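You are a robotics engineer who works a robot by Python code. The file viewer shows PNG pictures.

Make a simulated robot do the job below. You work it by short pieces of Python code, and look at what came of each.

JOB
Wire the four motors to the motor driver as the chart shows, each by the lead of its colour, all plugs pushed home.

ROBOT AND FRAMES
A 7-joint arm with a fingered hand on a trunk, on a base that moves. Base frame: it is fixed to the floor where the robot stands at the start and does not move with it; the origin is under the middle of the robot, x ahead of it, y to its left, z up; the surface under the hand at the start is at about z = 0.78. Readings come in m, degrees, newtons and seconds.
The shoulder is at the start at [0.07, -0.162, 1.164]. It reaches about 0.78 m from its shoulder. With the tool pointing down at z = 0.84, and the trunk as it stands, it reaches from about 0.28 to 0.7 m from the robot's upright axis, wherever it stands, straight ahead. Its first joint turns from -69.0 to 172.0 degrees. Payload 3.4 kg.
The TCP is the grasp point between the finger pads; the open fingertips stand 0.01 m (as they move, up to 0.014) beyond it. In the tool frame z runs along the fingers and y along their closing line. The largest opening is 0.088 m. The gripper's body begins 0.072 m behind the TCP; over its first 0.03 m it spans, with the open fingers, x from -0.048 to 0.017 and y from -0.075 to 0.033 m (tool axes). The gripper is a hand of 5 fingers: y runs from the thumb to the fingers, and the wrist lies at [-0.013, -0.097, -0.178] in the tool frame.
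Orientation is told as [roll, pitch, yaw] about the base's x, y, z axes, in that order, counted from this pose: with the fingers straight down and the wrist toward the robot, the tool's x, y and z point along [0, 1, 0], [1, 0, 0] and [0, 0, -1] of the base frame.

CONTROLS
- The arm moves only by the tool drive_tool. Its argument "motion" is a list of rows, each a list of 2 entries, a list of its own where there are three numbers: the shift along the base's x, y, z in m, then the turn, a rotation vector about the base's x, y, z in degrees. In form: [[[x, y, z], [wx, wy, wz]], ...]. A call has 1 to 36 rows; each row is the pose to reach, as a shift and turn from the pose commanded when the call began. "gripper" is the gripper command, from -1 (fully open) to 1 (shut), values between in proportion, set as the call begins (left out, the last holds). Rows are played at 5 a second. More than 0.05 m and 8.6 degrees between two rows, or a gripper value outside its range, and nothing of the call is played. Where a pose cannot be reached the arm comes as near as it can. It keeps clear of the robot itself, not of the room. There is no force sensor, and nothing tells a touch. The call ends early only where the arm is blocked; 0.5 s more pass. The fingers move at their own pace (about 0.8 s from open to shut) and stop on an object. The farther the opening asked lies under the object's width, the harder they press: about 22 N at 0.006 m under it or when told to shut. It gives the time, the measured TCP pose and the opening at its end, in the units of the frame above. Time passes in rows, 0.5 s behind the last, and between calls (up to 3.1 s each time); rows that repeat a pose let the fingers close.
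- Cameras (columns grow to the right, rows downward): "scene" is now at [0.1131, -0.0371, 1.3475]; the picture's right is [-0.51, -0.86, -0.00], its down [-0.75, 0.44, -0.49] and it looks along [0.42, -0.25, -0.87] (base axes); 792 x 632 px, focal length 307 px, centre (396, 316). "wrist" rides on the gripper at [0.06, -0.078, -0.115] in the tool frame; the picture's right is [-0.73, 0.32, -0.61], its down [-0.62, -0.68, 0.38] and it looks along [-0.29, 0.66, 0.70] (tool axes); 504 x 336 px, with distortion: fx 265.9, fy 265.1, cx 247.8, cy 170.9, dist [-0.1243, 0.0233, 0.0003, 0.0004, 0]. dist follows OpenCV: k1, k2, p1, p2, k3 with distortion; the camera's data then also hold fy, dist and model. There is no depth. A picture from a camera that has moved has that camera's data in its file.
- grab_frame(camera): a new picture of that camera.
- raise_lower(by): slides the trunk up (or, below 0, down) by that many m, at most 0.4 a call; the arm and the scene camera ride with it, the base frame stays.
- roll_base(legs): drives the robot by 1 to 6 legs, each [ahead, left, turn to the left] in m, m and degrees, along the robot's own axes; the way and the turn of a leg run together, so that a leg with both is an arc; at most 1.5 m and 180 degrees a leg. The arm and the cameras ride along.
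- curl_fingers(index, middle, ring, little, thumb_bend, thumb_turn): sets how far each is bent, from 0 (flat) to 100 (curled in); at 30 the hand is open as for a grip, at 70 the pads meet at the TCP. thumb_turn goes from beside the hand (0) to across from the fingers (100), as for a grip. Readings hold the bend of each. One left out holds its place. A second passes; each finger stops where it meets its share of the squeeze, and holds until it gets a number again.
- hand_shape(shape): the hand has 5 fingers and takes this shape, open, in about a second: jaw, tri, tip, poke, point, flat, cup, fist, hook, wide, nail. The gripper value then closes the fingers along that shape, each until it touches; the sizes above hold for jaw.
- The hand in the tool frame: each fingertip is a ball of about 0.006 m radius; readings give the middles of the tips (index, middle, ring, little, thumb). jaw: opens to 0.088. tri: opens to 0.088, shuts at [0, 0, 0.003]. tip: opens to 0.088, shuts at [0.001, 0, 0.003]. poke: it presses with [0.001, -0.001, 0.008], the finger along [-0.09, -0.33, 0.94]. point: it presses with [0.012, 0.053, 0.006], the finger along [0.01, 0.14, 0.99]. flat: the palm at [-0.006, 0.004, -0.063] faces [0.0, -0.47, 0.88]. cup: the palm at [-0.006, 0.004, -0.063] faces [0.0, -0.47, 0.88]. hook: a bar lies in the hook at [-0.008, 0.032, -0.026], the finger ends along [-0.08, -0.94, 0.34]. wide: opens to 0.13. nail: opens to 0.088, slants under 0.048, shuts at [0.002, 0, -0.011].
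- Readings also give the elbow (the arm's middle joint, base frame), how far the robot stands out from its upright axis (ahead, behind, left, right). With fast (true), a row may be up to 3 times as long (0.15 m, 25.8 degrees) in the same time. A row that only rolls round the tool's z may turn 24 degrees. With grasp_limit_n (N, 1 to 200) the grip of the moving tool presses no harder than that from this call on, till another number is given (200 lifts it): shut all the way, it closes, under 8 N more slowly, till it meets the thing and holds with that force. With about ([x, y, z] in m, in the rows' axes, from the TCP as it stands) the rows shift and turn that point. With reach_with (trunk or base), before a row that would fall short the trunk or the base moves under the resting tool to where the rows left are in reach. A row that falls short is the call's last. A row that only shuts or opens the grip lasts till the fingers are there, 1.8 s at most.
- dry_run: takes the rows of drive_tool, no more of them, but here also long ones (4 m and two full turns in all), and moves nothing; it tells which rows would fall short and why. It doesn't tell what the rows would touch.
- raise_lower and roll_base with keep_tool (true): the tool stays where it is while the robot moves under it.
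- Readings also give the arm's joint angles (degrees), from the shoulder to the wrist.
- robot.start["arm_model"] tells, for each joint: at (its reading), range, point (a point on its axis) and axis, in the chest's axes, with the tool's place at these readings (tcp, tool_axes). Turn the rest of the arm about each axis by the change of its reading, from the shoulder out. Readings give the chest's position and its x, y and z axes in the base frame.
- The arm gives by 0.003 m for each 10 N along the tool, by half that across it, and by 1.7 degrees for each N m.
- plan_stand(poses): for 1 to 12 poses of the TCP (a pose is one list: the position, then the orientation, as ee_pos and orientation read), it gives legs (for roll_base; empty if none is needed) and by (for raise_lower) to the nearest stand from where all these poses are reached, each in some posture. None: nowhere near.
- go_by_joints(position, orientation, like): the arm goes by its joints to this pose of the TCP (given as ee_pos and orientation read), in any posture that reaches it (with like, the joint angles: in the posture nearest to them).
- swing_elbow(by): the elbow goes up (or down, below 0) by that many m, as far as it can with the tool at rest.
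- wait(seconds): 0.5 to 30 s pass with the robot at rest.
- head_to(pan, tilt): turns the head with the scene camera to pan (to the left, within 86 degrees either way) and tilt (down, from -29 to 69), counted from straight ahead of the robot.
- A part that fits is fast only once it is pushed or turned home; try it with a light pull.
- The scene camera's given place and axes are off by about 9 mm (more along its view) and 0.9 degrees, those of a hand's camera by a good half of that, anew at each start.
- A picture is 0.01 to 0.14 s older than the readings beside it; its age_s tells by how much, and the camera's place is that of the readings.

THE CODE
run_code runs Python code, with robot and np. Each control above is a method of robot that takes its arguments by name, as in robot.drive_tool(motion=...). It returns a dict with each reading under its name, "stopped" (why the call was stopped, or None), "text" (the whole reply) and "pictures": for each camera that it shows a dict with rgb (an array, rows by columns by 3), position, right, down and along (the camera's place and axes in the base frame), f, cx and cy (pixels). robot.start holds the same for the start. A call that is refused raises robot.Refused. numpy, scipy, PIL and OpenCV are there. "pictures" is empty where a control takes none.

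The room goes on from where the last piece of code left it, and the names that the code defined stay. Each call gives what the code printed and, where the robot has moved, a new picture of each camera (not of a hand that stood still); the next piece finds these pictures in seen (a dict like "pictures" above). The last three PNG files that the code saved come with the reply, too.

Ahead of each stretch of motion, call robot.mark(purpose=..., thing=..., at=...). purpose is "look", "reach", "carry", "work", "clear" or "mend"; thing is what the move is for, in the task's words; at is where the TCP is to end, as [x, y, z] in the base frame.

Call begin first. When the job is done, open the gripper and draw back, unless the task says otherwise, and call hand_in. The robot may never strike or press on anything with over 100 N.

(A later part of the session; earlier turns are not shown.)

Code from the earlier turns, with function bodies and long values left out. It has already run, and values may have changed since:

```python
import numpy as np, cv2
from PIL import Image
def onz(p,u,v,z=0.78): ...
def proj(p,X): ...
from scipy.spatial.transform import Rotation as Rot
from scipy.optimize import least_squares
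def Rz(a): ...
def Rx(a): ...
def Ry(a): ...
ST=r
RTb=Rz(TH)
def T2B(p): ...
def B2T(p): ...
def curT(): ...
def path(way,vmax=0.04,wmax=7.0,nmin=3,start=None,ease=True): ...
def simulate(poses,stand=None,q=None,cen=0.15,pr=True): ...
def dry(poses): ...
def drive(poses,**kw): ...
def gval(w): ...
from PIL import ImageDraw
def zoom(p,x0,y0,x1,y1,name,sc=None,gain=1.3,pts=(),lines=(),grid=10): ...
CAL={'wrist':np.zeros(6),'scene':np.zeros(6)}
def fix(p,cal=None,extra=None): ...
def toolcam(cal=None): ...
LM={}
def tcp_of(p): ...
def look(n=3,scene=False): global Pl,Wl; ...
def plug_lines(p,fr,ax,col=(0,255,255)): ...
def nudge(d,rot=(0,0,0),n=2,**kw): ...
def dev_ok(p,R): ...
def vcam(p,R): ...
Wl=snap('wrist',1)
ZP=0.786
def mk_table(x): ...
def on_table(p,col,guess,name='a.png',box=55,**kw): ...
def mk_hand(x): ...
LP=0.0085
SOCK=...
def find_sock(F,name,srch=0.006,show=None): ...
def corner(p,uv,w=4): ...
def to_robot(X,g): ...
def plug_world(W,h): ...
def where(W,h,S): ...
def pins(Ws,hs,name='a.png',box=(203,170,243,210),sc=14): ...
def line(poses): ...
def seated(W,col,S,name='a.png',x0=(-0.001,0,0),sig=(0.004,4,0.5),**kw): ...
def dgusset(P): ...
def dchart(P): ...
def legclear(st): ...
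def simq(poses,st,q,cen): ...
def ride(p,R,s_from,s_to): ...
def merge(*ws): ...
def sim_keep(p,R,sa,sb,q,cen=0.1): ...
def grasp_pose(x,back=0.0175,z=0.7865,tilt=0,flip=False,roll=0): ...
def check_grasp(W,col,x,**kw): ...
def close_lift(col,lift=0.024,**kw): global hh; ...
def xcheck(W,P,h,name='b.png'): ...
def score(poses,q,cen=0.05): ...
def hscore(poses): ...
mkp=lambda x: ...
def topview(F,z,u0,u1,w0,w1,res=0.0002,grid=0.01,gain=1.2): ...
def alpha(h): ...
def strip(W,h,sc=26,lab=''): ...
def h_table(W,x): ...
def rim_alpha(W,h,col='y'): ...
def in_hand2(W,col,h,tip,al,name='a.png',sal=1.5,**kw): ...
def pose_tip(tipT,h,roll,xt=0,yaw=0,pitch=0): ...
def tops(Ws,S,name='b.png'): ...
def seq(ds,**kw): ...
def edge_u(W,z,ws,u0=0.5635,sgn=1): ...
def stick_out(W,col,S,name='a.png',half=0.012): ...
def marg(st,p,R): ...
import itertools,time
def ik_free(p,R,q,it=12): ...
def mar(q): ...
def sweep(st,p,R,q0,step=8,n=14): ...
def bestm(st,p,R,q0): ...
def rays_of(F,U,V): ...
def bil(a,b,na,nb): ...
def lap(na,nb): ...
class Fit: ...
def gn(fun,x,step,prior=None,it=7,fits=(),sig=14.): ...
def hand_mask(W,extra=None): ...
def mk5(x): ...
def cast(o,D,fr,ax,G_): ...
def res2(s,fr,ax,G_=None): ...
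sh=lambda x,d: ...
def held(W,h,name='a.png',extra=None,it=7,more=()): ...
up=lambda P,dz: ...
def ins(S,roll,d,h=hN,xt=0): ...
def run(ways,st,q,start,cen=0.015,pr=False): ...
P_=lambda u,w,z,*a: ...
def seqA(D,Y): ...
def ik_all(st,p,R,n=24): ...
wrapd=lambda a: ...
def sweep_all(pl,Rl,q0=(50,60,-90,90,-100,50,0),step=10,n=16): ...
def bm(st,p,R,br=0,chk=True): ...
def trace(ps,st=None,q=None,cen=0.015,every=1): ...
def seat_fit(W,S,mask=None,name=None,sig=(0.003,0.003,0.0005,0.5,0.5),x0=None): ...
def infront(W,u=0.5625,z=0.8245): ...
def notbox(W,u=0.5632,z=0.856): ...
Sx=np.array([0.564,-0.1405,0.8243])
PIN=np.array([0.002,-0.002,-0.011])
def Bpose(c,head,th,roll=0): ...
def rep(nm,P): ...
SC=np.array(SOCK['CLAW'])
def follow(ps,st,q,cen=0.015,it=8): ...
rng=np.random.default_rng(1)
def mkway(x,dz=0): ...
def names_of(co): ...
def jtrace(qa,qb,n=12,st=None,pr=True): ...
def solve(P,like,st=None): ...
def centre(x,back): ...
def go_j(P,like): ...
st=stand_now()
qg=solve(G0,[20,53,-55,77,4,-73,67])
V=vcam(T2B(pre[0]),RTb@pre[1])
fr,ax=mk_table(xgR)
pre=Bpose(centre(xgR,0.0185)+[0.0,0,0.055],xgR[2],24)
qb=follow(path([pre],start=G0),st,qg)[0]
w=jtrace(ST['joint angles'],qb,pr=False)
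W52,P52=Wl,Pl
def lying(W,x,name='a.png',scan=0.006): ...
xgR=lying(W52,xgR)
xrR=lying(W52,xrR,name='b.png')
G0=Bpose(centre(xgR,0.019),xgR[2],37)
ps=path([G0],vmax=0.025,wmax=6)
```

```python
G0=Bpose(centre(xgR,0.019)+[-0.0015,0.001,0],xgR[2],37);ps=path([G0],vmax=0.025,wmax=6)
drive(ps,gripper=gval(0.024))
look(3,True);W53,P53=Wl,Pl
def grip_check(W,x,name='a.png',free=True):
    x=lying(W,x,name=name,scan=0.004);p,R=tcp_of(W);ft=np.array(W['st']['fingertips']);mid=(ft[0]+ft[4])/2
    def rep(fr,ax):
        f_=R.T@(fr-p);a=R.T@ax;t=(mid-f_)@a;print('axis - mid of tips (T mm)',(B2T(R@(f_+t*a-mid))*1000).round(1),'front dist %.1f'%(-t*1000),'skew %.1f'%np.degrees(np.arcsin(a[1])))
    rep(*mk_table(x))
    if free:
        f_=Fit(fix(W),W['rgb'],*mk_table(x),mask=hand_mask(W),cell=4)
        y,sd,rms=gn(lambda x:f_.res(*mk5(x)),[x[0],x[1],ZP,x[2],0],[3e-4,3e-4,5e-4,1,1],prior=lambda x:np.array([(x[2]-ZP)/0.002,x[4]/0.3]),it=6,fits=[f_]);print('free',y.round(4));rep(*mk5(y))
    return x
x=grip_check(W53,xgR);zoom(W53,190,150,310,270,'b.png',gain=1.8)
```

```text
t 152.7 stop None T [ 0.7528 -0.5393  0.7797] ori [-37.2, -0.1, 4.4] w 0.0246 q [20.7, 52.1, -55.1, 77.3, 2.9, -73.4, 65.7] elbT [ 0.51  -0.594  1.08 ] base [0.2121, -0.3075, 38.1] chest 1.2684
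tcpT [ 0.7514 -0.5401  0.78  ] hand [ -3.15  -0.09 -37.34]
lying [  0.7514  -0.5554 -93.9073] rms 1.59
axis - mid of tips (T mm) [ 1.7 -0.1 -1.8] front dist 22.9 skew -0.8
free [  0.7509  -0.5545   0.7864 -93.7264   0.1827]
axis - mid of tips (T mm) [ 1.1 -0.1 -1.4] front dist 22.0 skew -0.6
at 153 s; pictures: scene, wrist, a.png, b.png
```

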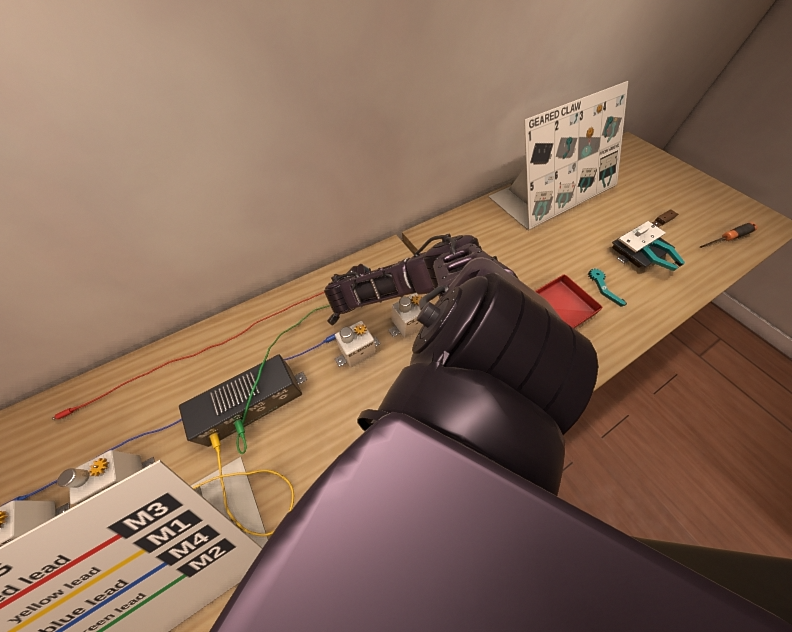

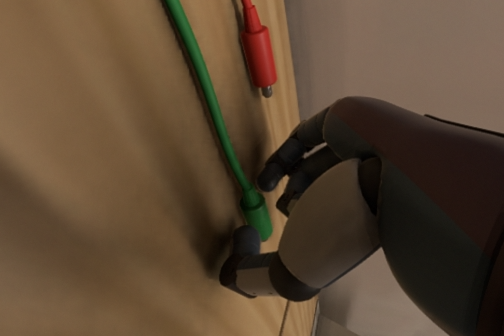

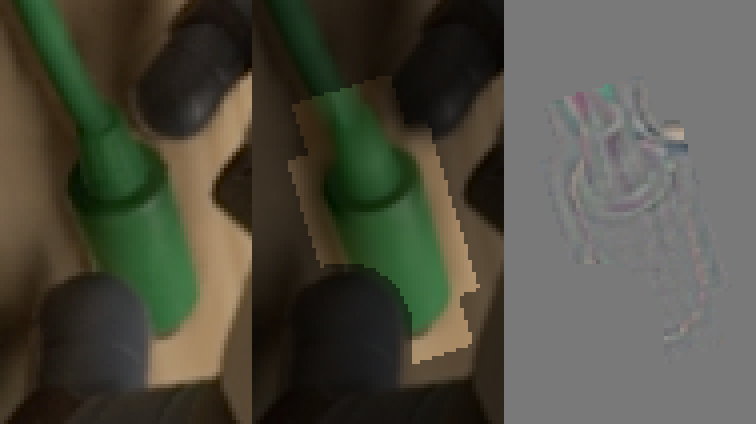

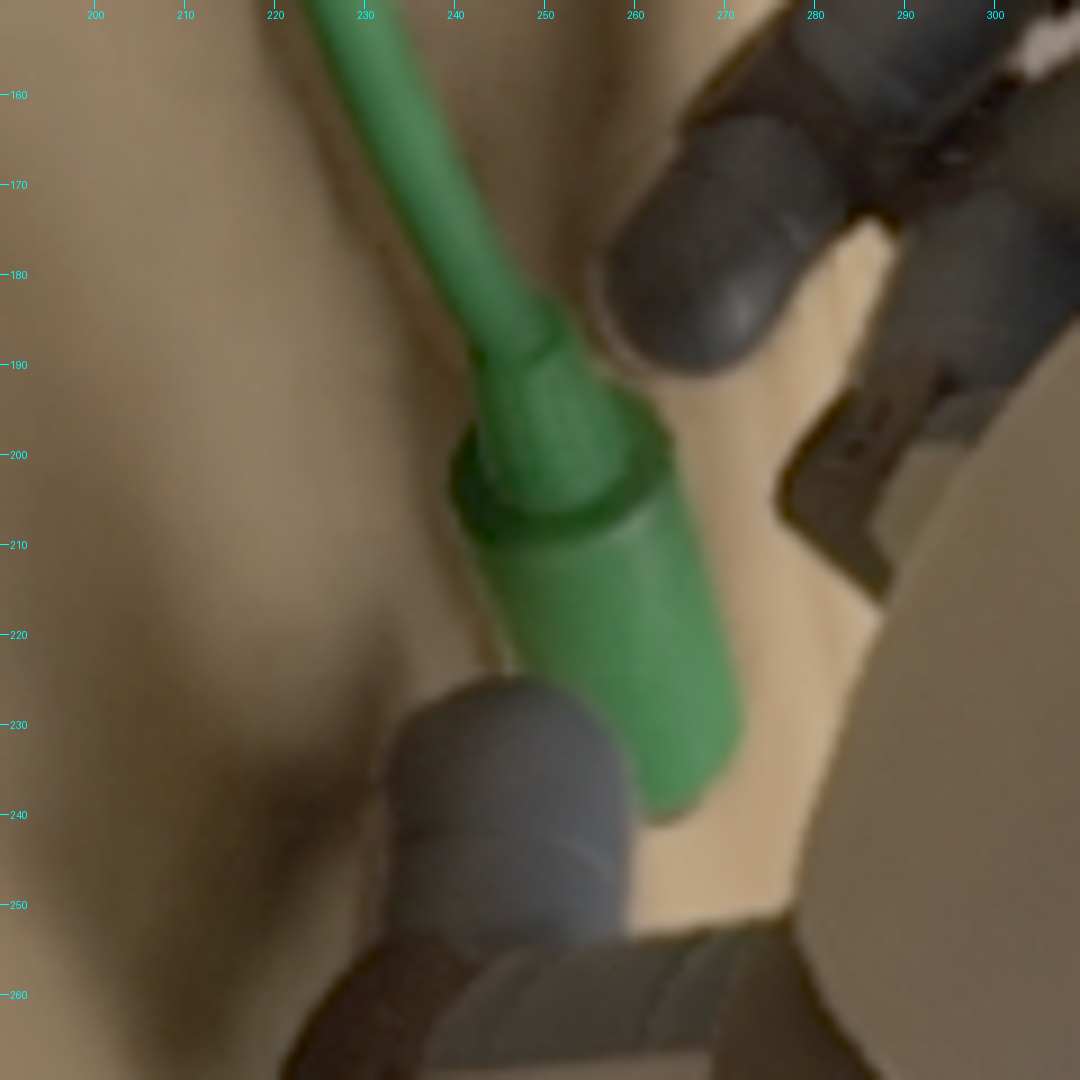

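```python
seq([(0.6,-3.4,-1.0)])
r=nudge([0,0,0],n=1,gripper=1.0,grasp_limit_n=5);print(r['fingertips'][0],r['fingertips'][4])
robot.mark(purpose='carry',thing='green lead, right plug to CLAW',at=T2B(Bpose(SC-[0.019,0,0],0,40)[0]).tolist())
p0,R0=curT();c0=p0+R0@PIN;hd=x[2]
drive([Bpose(c0+[0,0,0.008*i],hd,37-2*i) for i in (1,2,3)])
look(3);W54=Wl
hB=held(W54,[0.002,-0.002,-0.011,0.0185,180,-37],it=9);zoom(W54,190,150,310,270,'b.png',gain=1.8,lines=plug_lines(toolcam(),*mk_hand(hB)))
```

```text
t 153.2 stop None T [ 0.7527 -0.5418  0.779 ] ori [-37.1, -0.2, 4.4] w 0.0246 q [20.5, 52.4, -55.0, 77.1, 3.0, -72.9, 65.8] elbT [ 0.509 -0.593  1.079] base [0.2121, -0.3075, 38.1] chest 1.2684
t 154.2 stop None T [ 0.7529 -0.5421  0.7795] ori [-37.1, -0.3, 4.4] w 0.0129 q [20.5, 52.5, -55.0, 77.1, 3.0, -72.9, 65.8] elbT [ 0.509 -0.593  1.079] base [0.2121, -0.3075, 38.1] chest 1.2685
[0.0023, 0.0077, -0.0101] [0.0021, -0.0167, -0.0124]
t 155.5 stop None T [ 0.751  -0.5415  0.8009] ori [-30.9, 0.3, 3.6] w 0.007 q [18.4, 58.1, -51.7, 84.9, 8.4, -71.6, 67.3] elbT [ 0.506 -0.616  1.1  ] base [0.2121, -0.3075, 38.1] chest 1.2684
tcpT [ 0.7509 -0.543   0.8011] hand [ -3.57   0.43 -31.  ]
held [  2.4  -1.4 -10.1  19.1] [181.8 -36.5] sd [0.2 0.5 0.4 0.5] [0.6 0.4] mid [  2.4  -3.5 -10.8] rms 2.68 tip [-19.8  -2.1   6.3] alpha -53.0
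at 156 s; pictures: scene, wrist, a.png, b.png
```

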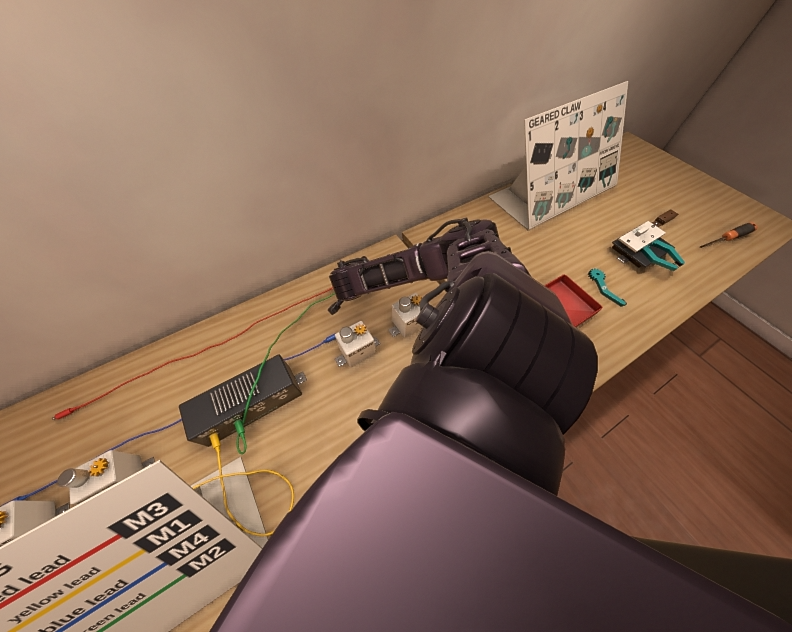

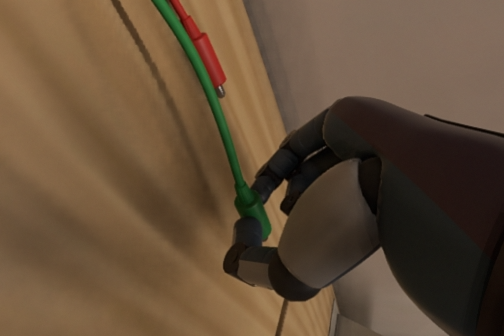

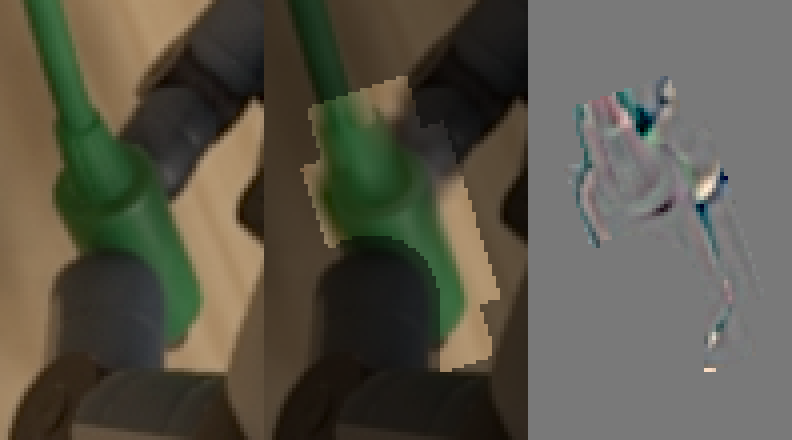

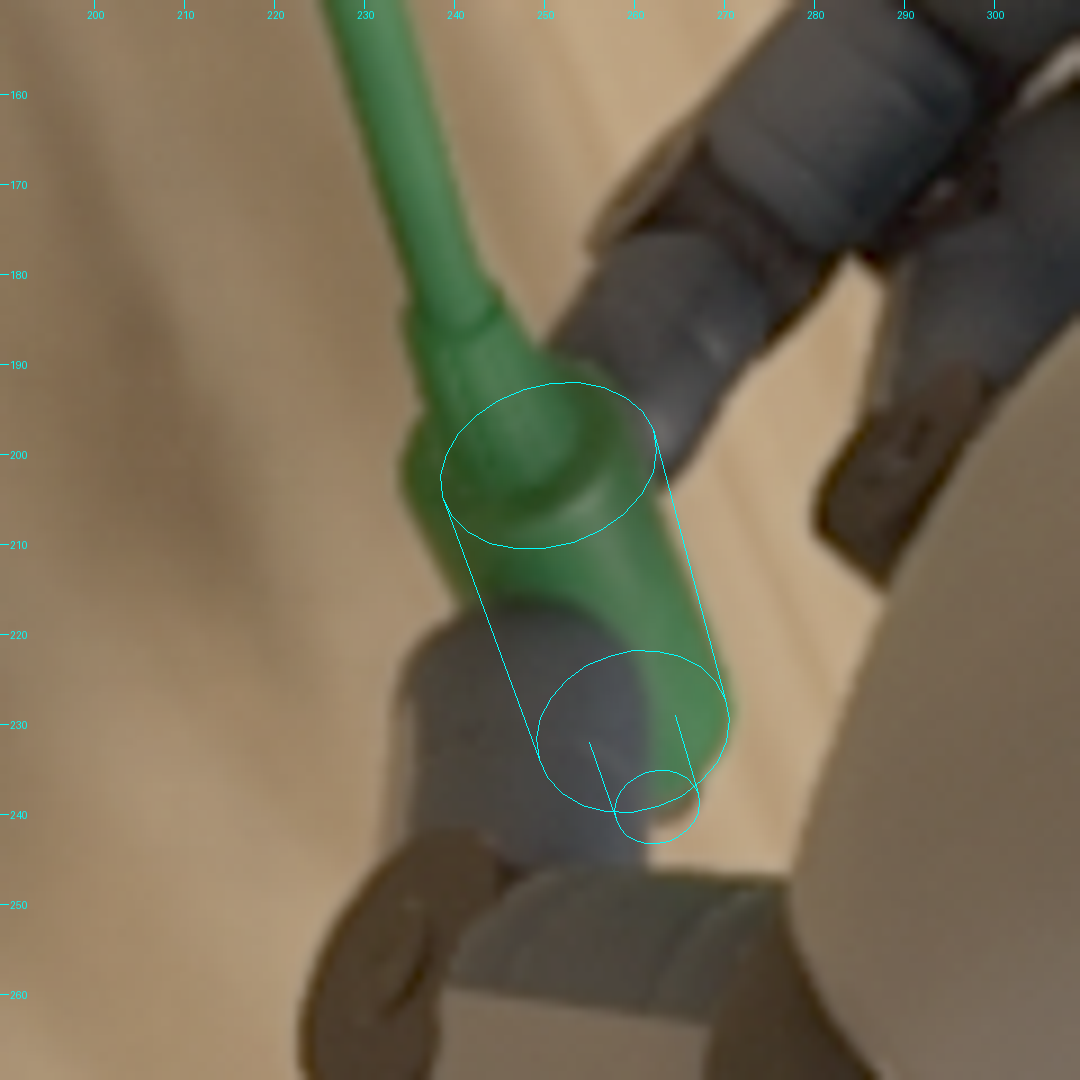

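```python
def init_pts(W,h,rear=None,relief=None,front=None,apex=None):
    ft=np.array(W['st']['fingertips']);mid=(ft[0]+ft[4])/2;tc=toolcam();h=np.array(h,float)
    def r_(x):
        fr,ax=mk_hand(x);o=[(x[0]-mid[0])/0.0002,(x[1]-mid[1]-0.0005)/0.001,(x[2]-mid[2])/0.001,(x[3]-h[3])/0.002,(x[4]-h[4])/8,(x[5]-h[5])/8]
        for pt,s in((rear,-0.026),(relief,-0.037),(front,0),(apex,0.008)):
            if pt is not None:o+=list((proj(tc,fr+s*ax)-pt)/0.5)
        return o
    x=least_squares(r_,h,x_scale=[1e-3]*4+[3,3]).x;print('init',(x[:4]*1000).round(1),x[4:].round(1));return x
h0=init_pts(W54,hB,rear=(246.5,198.7),relief=(239.6,183.6),front=(260,231))
hB=held(W54,h0,it=9);zoom(W54,190,150,310,270,'b.png',gain=1.8,lines=plug_lines(toolcam(),*mk_hand(hB)))
```

```text
init [  2.4  -3.1 -10.1  17. ] [180.8 -32.8]
held [  2.4  -3.9 -10.8  15.7] [179.4 -33.5] sd [0.2 0.3 0.3 0.3] [0.4 0.2] mid [  2.4  -3.5 -10.8] rms 1.73 tip [-17.8  -3.7   2.6] alpha -52.8
at 156 s; pictures: a.png, b.png
```

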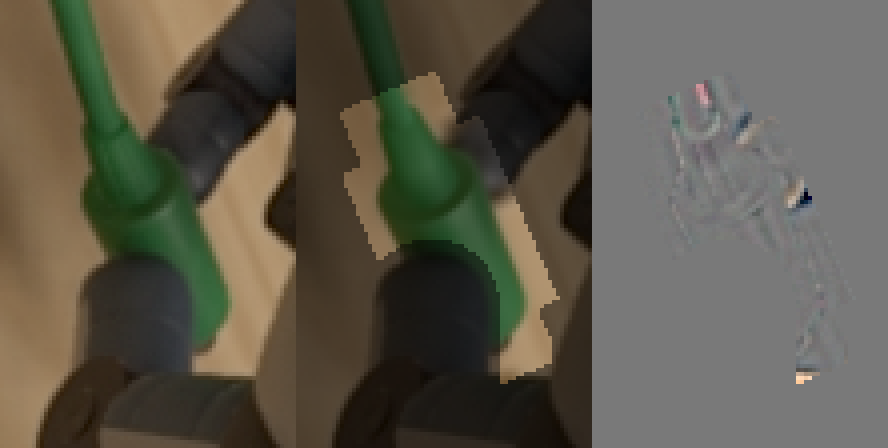

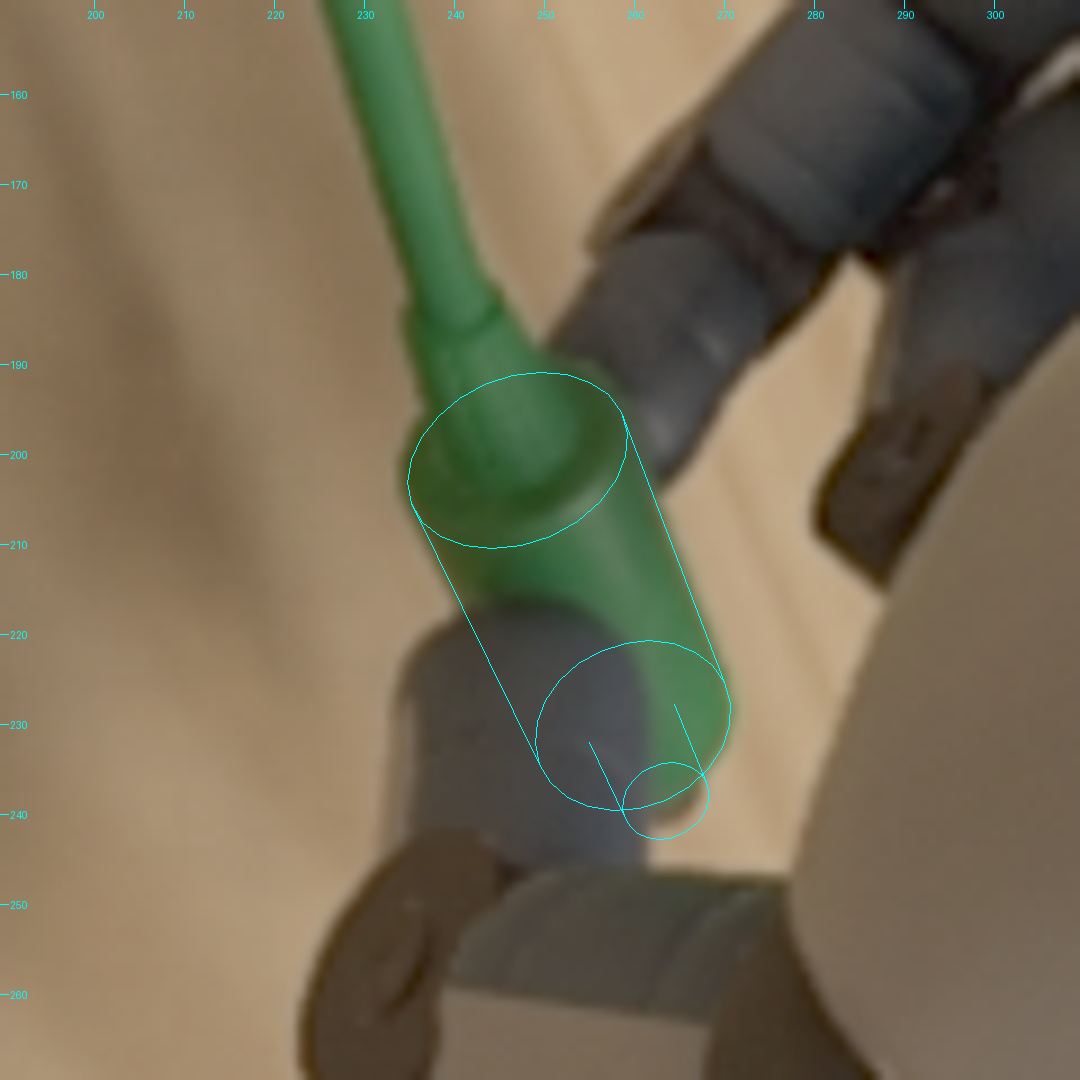

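```python
def mkway2(x):
    return [Bpose([0.745,-0.555,0.88],x[0],x[1],x[2]),Bpose([0.66,x[3],1.01],x[4],x[5],x[6]),Bpose([0.535,x[7],1.005],x[8],x[9],x[10]),Bpose(SC+[-0.095,-0.02,0.045],0,34,x[11]),Bpose(SC+[-0.05,0,0],0,34,x[11]),Bpose(SC-[0.012,0,0],0,44,x[11])]
lo=np.array([-90,15,-15,-0.62,-60,15,-25,-0.635,-25,15,-25,-8]);hi=np.array([-50,35,25,-0.59,10,45,25,-0.60,25,45,25,20])
qn=np.array(ST['joint angles']);start=curT()
res=[];t0=time.time()
while time.time()-t0<60:
    if len(res)<120:x_=rng.uniform(lo,hi)
    else:
        res.sort(key=lambda r:-r[0]);b=res[rng.integers(5)];x_=np.clip(b[1]+rng.normal(size=12)*(hi-lo)*0.13,lo,hi)
    ps=path(mkway2(x_),vmax=0.06,wmax=12,start=start,ease=False);q,m,e,qs=follow(ps[1:],st,qn)
    jump=np.abs(np.diff(qs,axis=0)).max() if len(qs)>1 else 99
    ms=np.sort([mar(q) for q in qs[1:]] or [0]);res.append((ms[:4].mean()-(50-len(qs))*(e>0.003)-0.5*max(0,jump-18)-0.15*len(ps),x_,q))
res.sort(key=lambda r:-r[0]);print(len(res))
for r in res[:3]:print(round(r[0],1),r[1].round(2).tolist(),r[2].round(0))
xb=res[0][1];ps=path(mkway2(xb)[:4],vmax=0.04,wmax=8);trace(ps);dry(ps);
```

```text
716
21.4 [-57.4, 18.19, -5.07, -0.61, -4.7, 45.0, 9.4, -0.62, 18.97, 31.17, 0.78, 3.32] [  4.  86. -95. 102. -92. -51.  98.]
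21.1 [-57.18, 28.93, -6.09, -0.62, -12.16, 45.0, 7.5, -0.63, -4.45, 30.6, -6.19, 5.04] [  8.  86. -99. 104. -89. -50.  95.]
21.0 [-70.89, 25.32, -6.78, -0.62, -20.32, 43.19, -5.96, -0.63, -9.05, 23.31, -6.09, 2.44] [  3.  86. -94. 102. -93. -52. 100.]
0 [ 0.751 -0.544  0.807] [17, 61, -52, 87, 9, -68, 67] m13 e0.000 arm ch354 dev41 self110 | hand ch364 dev28 tab27 wall108
1 [ 0.751 -0.546  0.82 ] [14, 67, -52, 92, 9, -60, 68] m21 e0.000 arm ch366 dev55 self116 | hand ch377 dev27 tab40 wall111
2 [ 0.751 -0.549  0.833] [11, 73, -52, 96, 8, -51, 68] m30 e0.000 arm ch366 dev68 self121 | hand ch394 dev24 tab54 wall114
3 [ 0.751 -0.552  0.847] [8, 78, -51, 98, 6, -41, 70] m40 e0.000 arm ch366 dev75 self125 | hand ch404 dev38 tab69 wall118
4 [ 0.75  -0.556  0.861] [5, 83, -51, 98, 1, -31, 74] m46 e0.000 arm ch366 dev88 self128 | hand ch418 dev51 tab84 wall119
5 [ 0.75  -0.56   0.877] [2, 87, -50, 99, -7, -23, 80] m45 e0.000 arm ch366 dev101 self129 | hand ch432 dev54 tab99 wall119
6 [ 0.747 -0.565  0.895] [1, 92, -51, 101, -17, -21, 85] m43 e0.000 arm ch366 dev116 self130 | hand ch442 dev64 tab117 wall123
7 [ 0.741 -0.573  0.917] [1, 97, -55, 104, -30, -20, 94] m40 e0.000 arm ch366 dev134 self130 | hand ch455 dev80 tab138 wall131
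8 [ 0.733 -0.581  0.939] [5, 102, -61, 107, -44, -20, 102] m37 e0.000 arm ch366 dev154 self129 | hand ch470 dev97 tab159 wall142
9 [ 0.722 -0.589  0.96 ] [11, 107, -68, 110, -58, -19, 109] m34 e0.000 arm ch366 dev175 self127 | hand ch476 dev113 tab179 wall156
10 [ 0.709 -0.597  0.979] [17, 111, -74, 112, -73, -18, 116] m32 e0.000 arm ch366 dev194 self125 | hand ch475 dev121 tab197 wall173
11 [ 0.694 -0.604  0.994] [19, 115, -78, 114, -88, -19, 123] m30 e0.000 arm ch366 dev209 self123 | hand ch475 dev126 tab209 wall191
12 [ 0.679 -0.61   1.002] [18, 118, -81, 116, -98, -23, 125] m28 e0.000 arm ch366 dev220 self121 | hand ch475 dev122 tab216 wall212
13 [ 0.659 -0.613  1.003] [13, 120, -81, 115, -110, -29, 131] m27 e0.000 arm ch366 dev228 self119 | hand ch477 dev114 tab217 wall233
14 [ 0.623 -0.617  1.002] [5, 122, -83, 114, -121, -39, 138] m25 e0.000 arm ch366 dev241 self117 | hand ch477 dev108 tab218 wall269
15 [ 0.58  -0.619  1.   ] [0, 123, -86, 114, -128, -48, 139] m24 e0.000 arm ch366 dev252 self116 | hand ch474 dev109 tab217 wall311
16 [ 0.545 -0.621  0.997] [-6, 122, -88, 113, -134, -55, 139] m25 e0.000 arm ch366 dev259 self117 | hand ch475 dev118 tab216 wall344
17 [ 0.523 -0.619  0.986] [-4, 121, -92, 116, -129, -54, 133] m26 e0.000 arm ch366 dev257 self118 | hand ch470 dev120 tab205 wall365
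18 [ 0.504 -0.613  0.957] [-1, 116, -98, 119, -120, -51, 122] m25 e0.000 arm ch366 dev242 self122 | hand ch462 dev111 tab175 wall383
19 [ 0.488 -0.605  0.915] [3, 107, -104, 119, -109, -50, 110] m25 e0.000 arm ch366 dev221 self127 | hand ch452 dev99 tab133 wall397
20 [ 0.48  -0.596  0.879] [4, 99, -106, 117, -99, -52, 102] m27 e0.000 arm ch366 dev203 self130 | hand ch444 dev89 tab97 wall405
21 [ 0.478 -0.592  0.861] [3, 95, -106, 116, -95, -54, 100] m27 e0.000 arm ch366 dev196 self130 | hand ch440 dev88 tab79 wall407
dry: every row is in reach
at 156 s; pictures: scene, wrist
```

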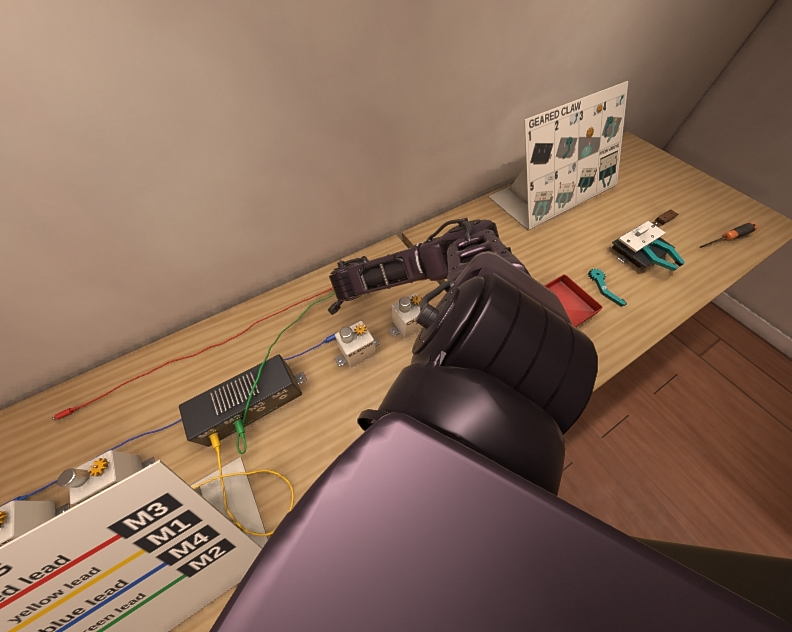

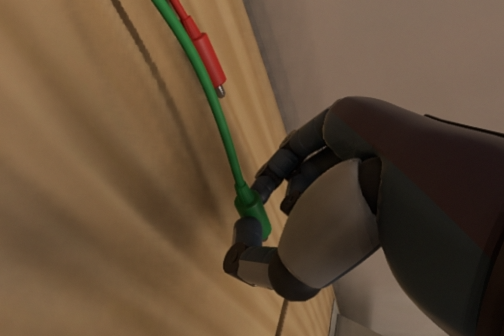

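```python
def poseB(tip,h,roll=0,xt=0,about='tip',yaw=0,pitch=0):
    """plug held pin toward the little finger; xt leans the hand further back"""
    fr,ax=mk_hand(h);y=np.array([0,1.,0]);y=y-ax*(y@ax);y/=np.linalg.norm(y);Bt=np.array([ax,y,np.cross(ax,y)]).T
    Rw=Rz(yaw)@Ry(-pitch)@Rx(-roll);R=Rw@Bt.T;pin=np.array(tip)-Rw[:,0]*(h[3]+LP);R=R@Ry(-xt)
    return (np.array(tip)-R@(fr+LP*ax),R) if about=='tip' else (pin-R@np.array(h[:3]),R)
for roll,xt in((0,0),(10,8)):
    print(np.degrees(Rot.from_matrix(poseB(SC,[0.002,-0.002,-0.011,0.016,180,-33],roll,xt)[1]@Bpose(SC,0,33+xt,roll)[1].T).magnitude()))
for d in ([-0.04,0,0.025],[-0.03,0,0.03],[-0.03,-0.012,0.022],[-0.02,-0.01,0.018],[-0.05,-0.01,0.035]):
    P=poseB(SC+d,hB,3);V=vcam(T2B(P[0]),RTb@P[1]);print(d,proj(V,T2B(SC)).round(0),(B2T(V['position'])-SC).round(3),dev_ok(*P)['dev'])
```

```text
4.764017904168507e-16
2.233080329269008e-15
[-0.04, 0, 0.025] [244. 263.] [-0.164 -0.067  0.081] 0.051
[-0.03, 0, 0.03] [234. 254.] [-0.154 -0.067  0.086] 0.046
[-0.03, -0.012, 0.022] [250. 242.] [-0.154 -0.079  0.078] 0.041
[-0.02, -0.01, 0.018] [251. 237.] [-0.144 -0.077  0.074] 0.031
[-0.05, -0.01, 0.035] [241. 254.] [-0.174 -0.077  0.091] 0.065
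at 156 s; pictures: none, as the robot has not moved
```

```python
P=poseB(SC+[-0.035,-0.03,0.05],hB,3);V=vcam(T2B(P[0]),RTb@P[1]);print(proj(V,T2B(SC)).round(0),dev_ok(*P))
xb=[-65,24,-6,-0.615,-18,43,-3,-0.625,-5,28,-4,3]
way=mkway2(xb)[:3]+[Bpose([0.495,-0.615,0.94],0,32,1),P]
ps=path(way,vmax=0.04,wmax=8);q,e,m,w=simulate(ps,cen=0.015);t=dry(ps);assert 'every row' in t and w['h_dev']>0.02
drive(ps,grasp_limit_n=10)
look(3,True);W55,P55=Wl,Pl
zoom(W55,150,150,310,290,'b.png',gain=1.8,lines=plug_lines(toolcam(),*mk_hand(hB)),pts=[proj(fix(W55),T2B(SC))])
```

```text
[229. 219.] {'chart': 0.453, 'table': 0.084, 'wall': 0.37, 'dev': 0.053}
sim n 19 err 0.0000 marg 13 {'a_chart': 0.353, 'a_table': 0.139, 'a_wall': 0.196, 'a_dev': 0.041, 'a_self': 0.11, 'h_chart': 0.363, 'h_table': 0.029, 'h_wall': 0.108, 'h_dev': 0.024} q [   3.   98. -100.  113.  -98.  -48.  108.]
dry: every row is in reach
t 160.6 stop None T [ 0.5149 -0.5984  0.8646] ori [-33.4, 2.4, 96.7] w 0.0058 q [6.1, 98.5, -101.7, 113.0, -99.1, -47.4, 108.9] elbT [ 0.465 -0.707  1.287] base [0.2121, -0.3075, 38.1] chest 1.268
tcpT [ 0.5149 -0.6004  0.8661] hand [-268.95    3.01  -33.43]
at 161 s; pictures: scene, wrist, b.png
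```

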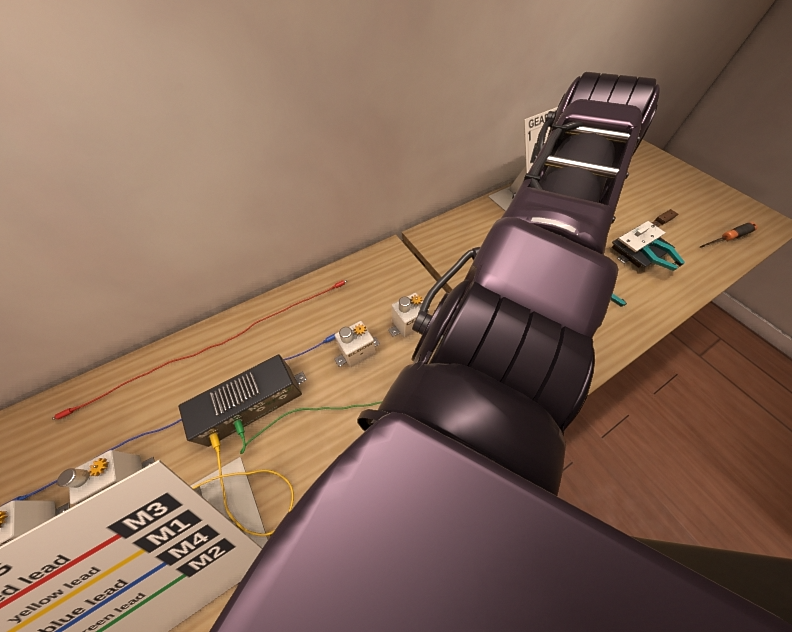

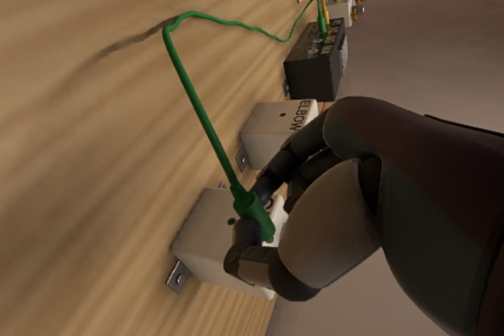

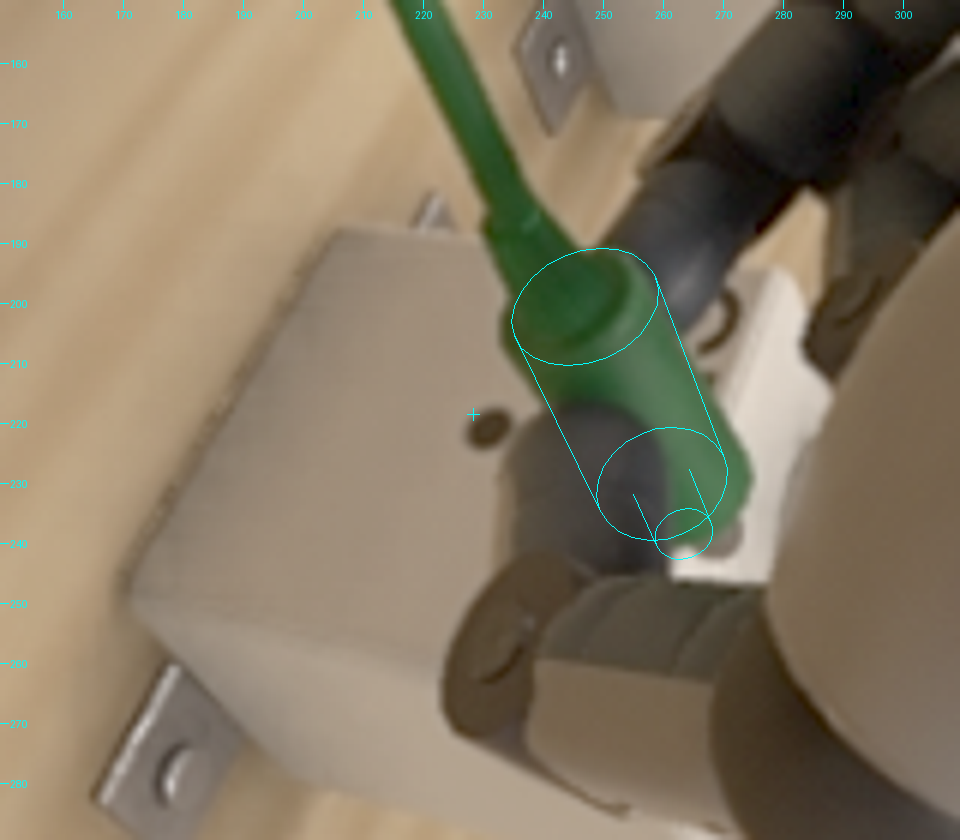

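```python
h0=init_pts(W55,hB+[0,0,0,0,0,5],rear=(245,199),relief=(235.5,185),apex=(268.5,238.5))
hB=held(W55,h0,it=9)
def blob(W,uv,r=6):
    im=W['rgb'].astype(float).mean(2);u,v=np.round(uv).astype(int);U,V=np.meshgrid(np.arange(u-r,u+r+1),np.arange(v-r,v+r+1));I=im[V,U];d=np.hypot(U-uv[0],V-uv[1])
    bg=np.percentile(I[d<=r],80);w=np.clip((bg-I)/(bg-I[d<3].min())-0.3,0,0.5)*(d<r-1.2);return np.array([(w*U).sum(),(w*V).sum()])/w.sum()
def on_u(F,uv,u):
    d=B2T(rays_of(F,np.array([uv[0]]),np.array([uv[1]]))[0]);c=B2T(F['position']);return c+d*(u-c[0])/d[0]
F=fix(W55);uv=blob(W55,(231,221),6);print(uv,on_u(F,uv,0.564),on_u(F,uv,0.565),B2T(onz(F,*uv,0.8245)))
uv2=blob(W55,proj(F,T2B(SOCK['ELBOW']))+[1,1],5);print(uv2,on_u(F,uv2,0.564),B2T(onz(F,*uv2,0.8245)))
def faceview(W,u,w0,w1,z0=0.772,z1=0.868,res=0.0002,gain=1.6):
    F=fix(W);Wg,Zg=np.meshgrid(np.arange(w1,w0,-res),np.arange(z1,z0,-res));uv=proj(F,np.stack([0*Wg+u,Wg,Zg],-1)@RTb.T).astype(np.float32)
    im=cv2.remap(W['rgb'],uv[...,0],uv[...,1],cv2.INTER_CUBIC);I=Image.fromarray((255*(im/255.)**(1/gain)).astype(np.uint8));D=ImageDraw.Draw(I)
    for w in np.arange(np.ceil(w0*100)/100,w1,0.01):x=(w1-w)/res;D.line([x,0,x,8],fill=(0,255,255));D.text((x-12,9),'%d'%round(w*1000),fill=(0,255,255))
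    for z in np.arange(0.78,z1,0.01):y=(z1-z)/res;D.line([0,y,10,y],fill=(0,255,255));D.text((12,y-5),'%d'%round(z*1000),fill=(0,255,255))
    y=(z1-0.78)/res
    for x in range(0,I.size[0],16):D.line([x,y,x+5,y],fill=(255,0,255))
    return np.array(I)
Image.fromarray(faceview(W55,0.564,-0.63,-0.37)).save('b.png')
```

```text
init [  2.1  -3.4 -10.4  16.6] [178.4 -27.1]
held [  2.1  -3.6 -10.1  16.5] [180.  -24.4] sd [0.2 0.2 0.2 0.2] [0.2 0.2] mid [  2.2  -3.5 -10.8] rms 2.31 tip [-20.7  -3.6   0.2] alpha -47.3
[231.294 221.123] [ 0.564  -0.5762  0.8286] [ 0.565  -0.5756  0.8279] [ 0.5703 -0.5724  0.8245]
[282.3998 114.2667] [ 0.564  -0.4289  0.8277] [ 0.569  -0.4211  0.8245]
at 161 s; pictures: a.png, b.png
```

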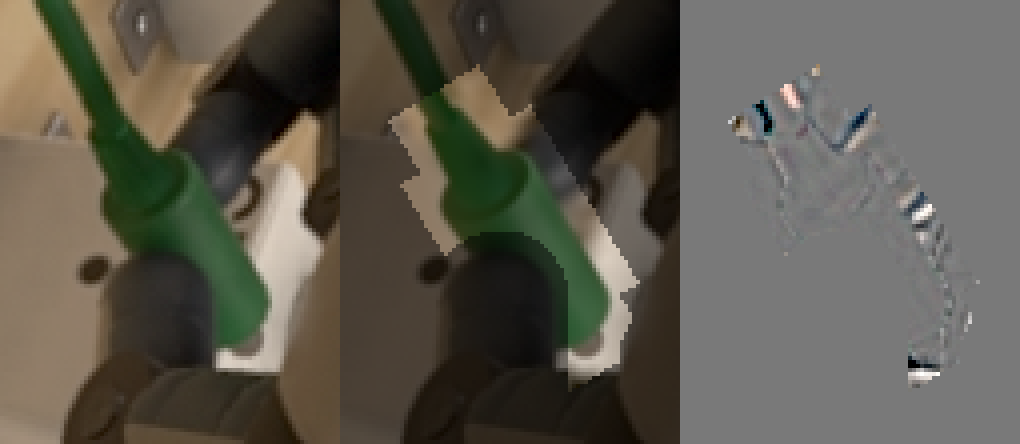

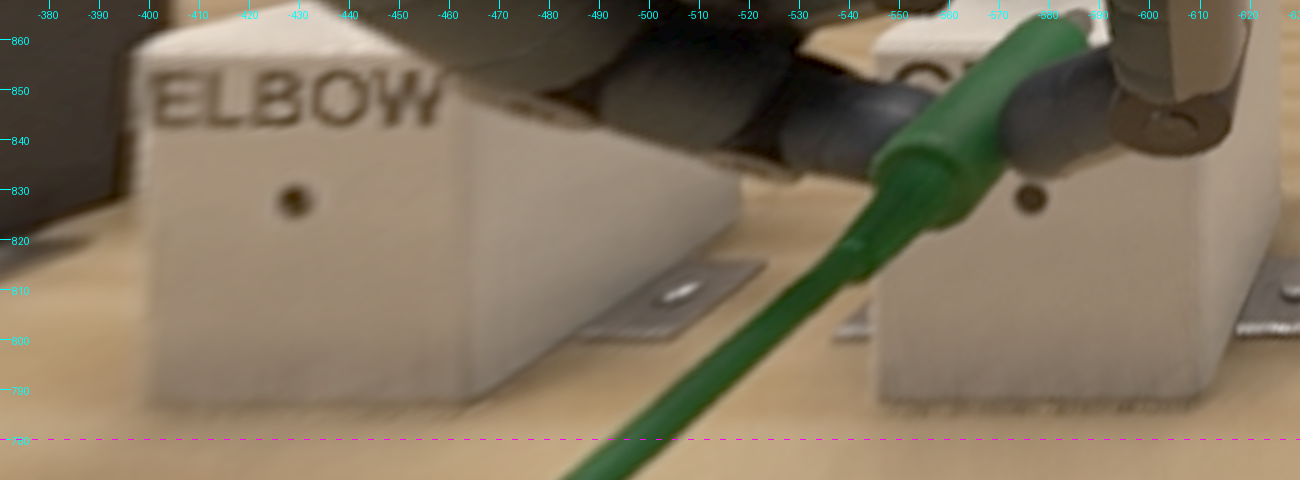

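```python
print({k:(B2T(v).round(4) if np.ndim(v)==1 and len(v)==3 else v) for k,v in LM.items()} if isinstance(LM,dict) else LM);print(CAL)
F=fix(W55);pts=[(*proj(F,T2B(SOCK[n])),(255,0,255)) for n in ('M1','M2','M3','M4','ELBOW','CLAW')]
def boxl(F,lo,hi):
    o=[]
    for a in range(3):
        for i in (0,1):
            for j in (0,1):
                p=np.zeros((8,3));b,c=[k for k in range(3) if k!=a];p[:,a]=np.linspace(lo[a],hi[a],8);p[:,b]=(lo,hi)[i][b];p[:,c]=(lo,hi)[j][c];o.append(proj(F,p@RTb.T))
    return o
zoom(W55,230,0,370,140,'a.png',gain=1.9,pts=pts,lines=boxl(F,[0.564,-0.268,0.78],[0.642,-0.06,0.856])[4:8]+plug_lines(F,T2B(Sx),T2B([1.,0,0]),(255,0,255)))
Image.fromarray(topview(fix(P55),0.78,0.50,0.70,-0.62,-0.02,res=0.0004,grid=0.01)).save('b.png')
for n in ('M3','M4','ELBOW'):
    uv,mv,X=find_sock(fix(P55),n);print(n,round(mv,2),((X-np.array(SOCK[n]))*1000).round(1))
```

```text
{'c0': array([ 0.4372, -0.0714,  0.9897]), 'c1': array([ 0.4072, -0.0578,  0.9383]), 'c2': array([ 0.43  , -0.0484,  0.9775]), 'c3': array([ 0.3887, -0.063 ,  0.9061]), 'c4': array([ 0.4071, -0.0382,  0.9381]), 'c5': array([ 0.3847, -0.0378,  0.8994]), 'c6': array([ 0.4175, -0.0689,  0.956 ]), 'c7': array([ 0.4415, -0.0378,  0.9974]), 'c8': array([ 0.3718, -0.0723,  0.8766]), 'c9': array([ 0.4188, -0.0374,  0.959 ]), 'c10': array([ 0.3965, -0.0538,  0.9196]), 'c11': array([0.4383, 0.197 , 0.9937]), 'c13': array([0.4319, 0.2095, 0.9828]), 'c15': array([ 0.3624, -0.0577,  0.8608]), 'c16': array([ 0.3966, -0.072 ,  0.9196]), 'c17': array([0.4548, 0.0681, 1.021 ]), 'c18': array([0.4338, 0.237 , 0.9863]), 'c19': array([0.4366, 0.0497, 0.9897]), 'c20': array([ 0.3622, -0.0381,  0.8607]), 'c22': array([0.4377, 0.1008, 0.9918]), 'c23': array([0.3912, 0.0301, 0.911 ]), 'c24': array([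 0.3736, -0.054 ,  0.8802]), 'c25': array([0.4139, 0.1819, 0.9513]), 'c26': array([ 0.4422, -0.0874,  0.9984]), 'c27': array([0.3907, 0.0938, 0.9106]), 'c28': array([ 0.4194, -0.0876,  0.96  ]), 'c29': array([0.3665, 0.2205, 0.87  ]), 'c30': array([ 0.4297, -0.0876,  0.9763]), 'c31': array([0.3899, 0.2342, 0.9104]), 'c32': array([0.3913, 0.0595, 0.9114]), 'c33': array([ 0.4072, -0.0872,  0.9376]), 'c34': array([ 0.3724, -0.0372,  0.8784]), 'c35': array([0.3909, 0.1149, 0.9111]), 'c36': array([0.3871, 0.2749, 0.9059]), 'c37': array([0.3625, 0.2015, 0.8627]), 'c38': array([0.3639, 0.2451, 0.8654]), 'c39': array([ 0.3967, -0.0237,  0.9207]), 'c40': array([0.4532, 0.0912, 1.0186]), 'c41': array([0.3727, 0.1953, 0.8802]), 'c42': array([0.4417, 0.0357, 0.9982]), 'c43': array([0.3867, 0.2553, 0.9047]), 'c44': array([0.3851, 0.1829, 0.9016]), 'c45': array([0.4137, 0.2472, 0.9515]), 'c46': array([ 0.4295, -0.0232,  0.9767]), 'c48': array([ 0.3848, -0.0875,  0.899 ]), 'c49': array([0.414 , 0.2079, 0.9518]), 'c50': array([0.4358, 0.0749, 0.9883]), 'c51': array([0.3723, 0.2516, 0.8797]), 'c52': array([ 0.3624, -0.0877,  0.8603]), 'c53': array([0.3952, 0.1886, 0.9191]), 'c54': array([0.4172, 0.034 , 0.9558]), 'c55': array([0.3879, 0.2124, 0.9069]), 'c56': array([0.3697, 0.0341, 0.8745]), 'c57': array([0.4171, 0.0844, 0.956 ]), 'c59': array([0.4572, 0.2149, 1.0265]), 'c60': array([0.387 , 0.1619, 0.9047]), 'c61': array([0.4131, 0.2661, 0.9509]), 'c62': array([0.3947, 0.2604, 0.9186]), 'c63': array([0.4319, 0.1626, 0.9824]), 'c64': array([0.417 , 0.0514, 0.9557]), 'c65': array([0.3722, 0.0767, 0.8788]), 'c67': array([0.3685, 0.1032, 0.8724]), 'c68': array([0.3717, 0.055 , 0.8777]), 'c69': array([0.4169, 0.1068, 0.956 ]), 'c70': array([0.3655, 0.2648, 0.8682]), 'c71': array([0.3645, 0.1622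, 0.866 ]), 'c73': array([ 0.3687, -0.0158,  0.8721]), 'c76': array([0.4192, 0.1687, 0.9605]), 'c78': array([0.417 , 0.2262, 0.9571]), 'c79': array([0.374 , 0.1679, 0.8822]), 'c12': array([0.4381, 0.2666, 0.994 ]), 'c14': array([0.4587, 0.196 , 1.0291]), 'c21': array([0.4584, 0.2325, 1.0288]), 'c47': array([0.4529, 0.1649, 1.0188]), 'c58': array([0.4572, 0.2529, 1.0269]), 'c66': array([0.4525, 0.2746, 1.0188]), 'c72': array([0.4412, 0.1691, 0.9987]), 'c74': array([0.428 , 0.2866, 0.9771]), 'c75': array([0.4412, 0.2871, 0.9991]), 'c77': array([0.4186, 0.2874, 0.9605]), 'yf': array([0.2868, 0.0383, 0.7853]), 'yr': array([0.286 , 0.0129, 0.7875]), 'M3': array([ 0.5638, -0.1884,  0.8246]), 'M4': array([ 0.5638, -0.2361,  0.8247]), 'CLAW': array([ 0.565 , -0.5737,  0.8244]), 'dTR': array([ 0.5665, -0.2675,  0.8565]), 'dBR': array([ 0.5651, -0.267 ,  0.7835]), 'dTB': array([ 0.639, -0.266,  0.858]), 'clTL': array([ 0.5627, -0.5358,  0.8602]), 'clBK': array([ 0.6254, -0.5416,  0.8534]), 'elTL': array([ 0.5681, -0.3932,  0.8534]), 'elBK': array([ 0.623 , -0.3904,  0.855 ]), 'rR': array([ 0.7821, -0.4677,  0.798 ]), 'bR': array([ 0.6555, -0.3849,  0.7892]), 'gR': array([ 0.7143, -0.5564,  0.7877]), 'ELBOW': array([ 0.564 , -0.4234,  0.8249]), 'M2': array([ 0.5638, -0.1404,  0.8245]), 'ftR': array([ 0.5127, -0.1105,  0.7806]), 'gus': array([ 0.502 , -0.0273,  0.7812])}
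{'wrist': array([ 0.0002,  0.0027,  0.0071, -0.0181,  0.0018,  0.0013]), 'scene': array([-0.0083,  0.003 , -0.0113, -0.0107,  0.0024, -0.0018])}
M3 0.93 [ 0.  -0.7  2.9]
M4 0.9 [-0.  -0.4  3. ]
ELBOW 0.91 [0.  0.5 3.6]
at 161 s; pictures: a.png, b.png
```

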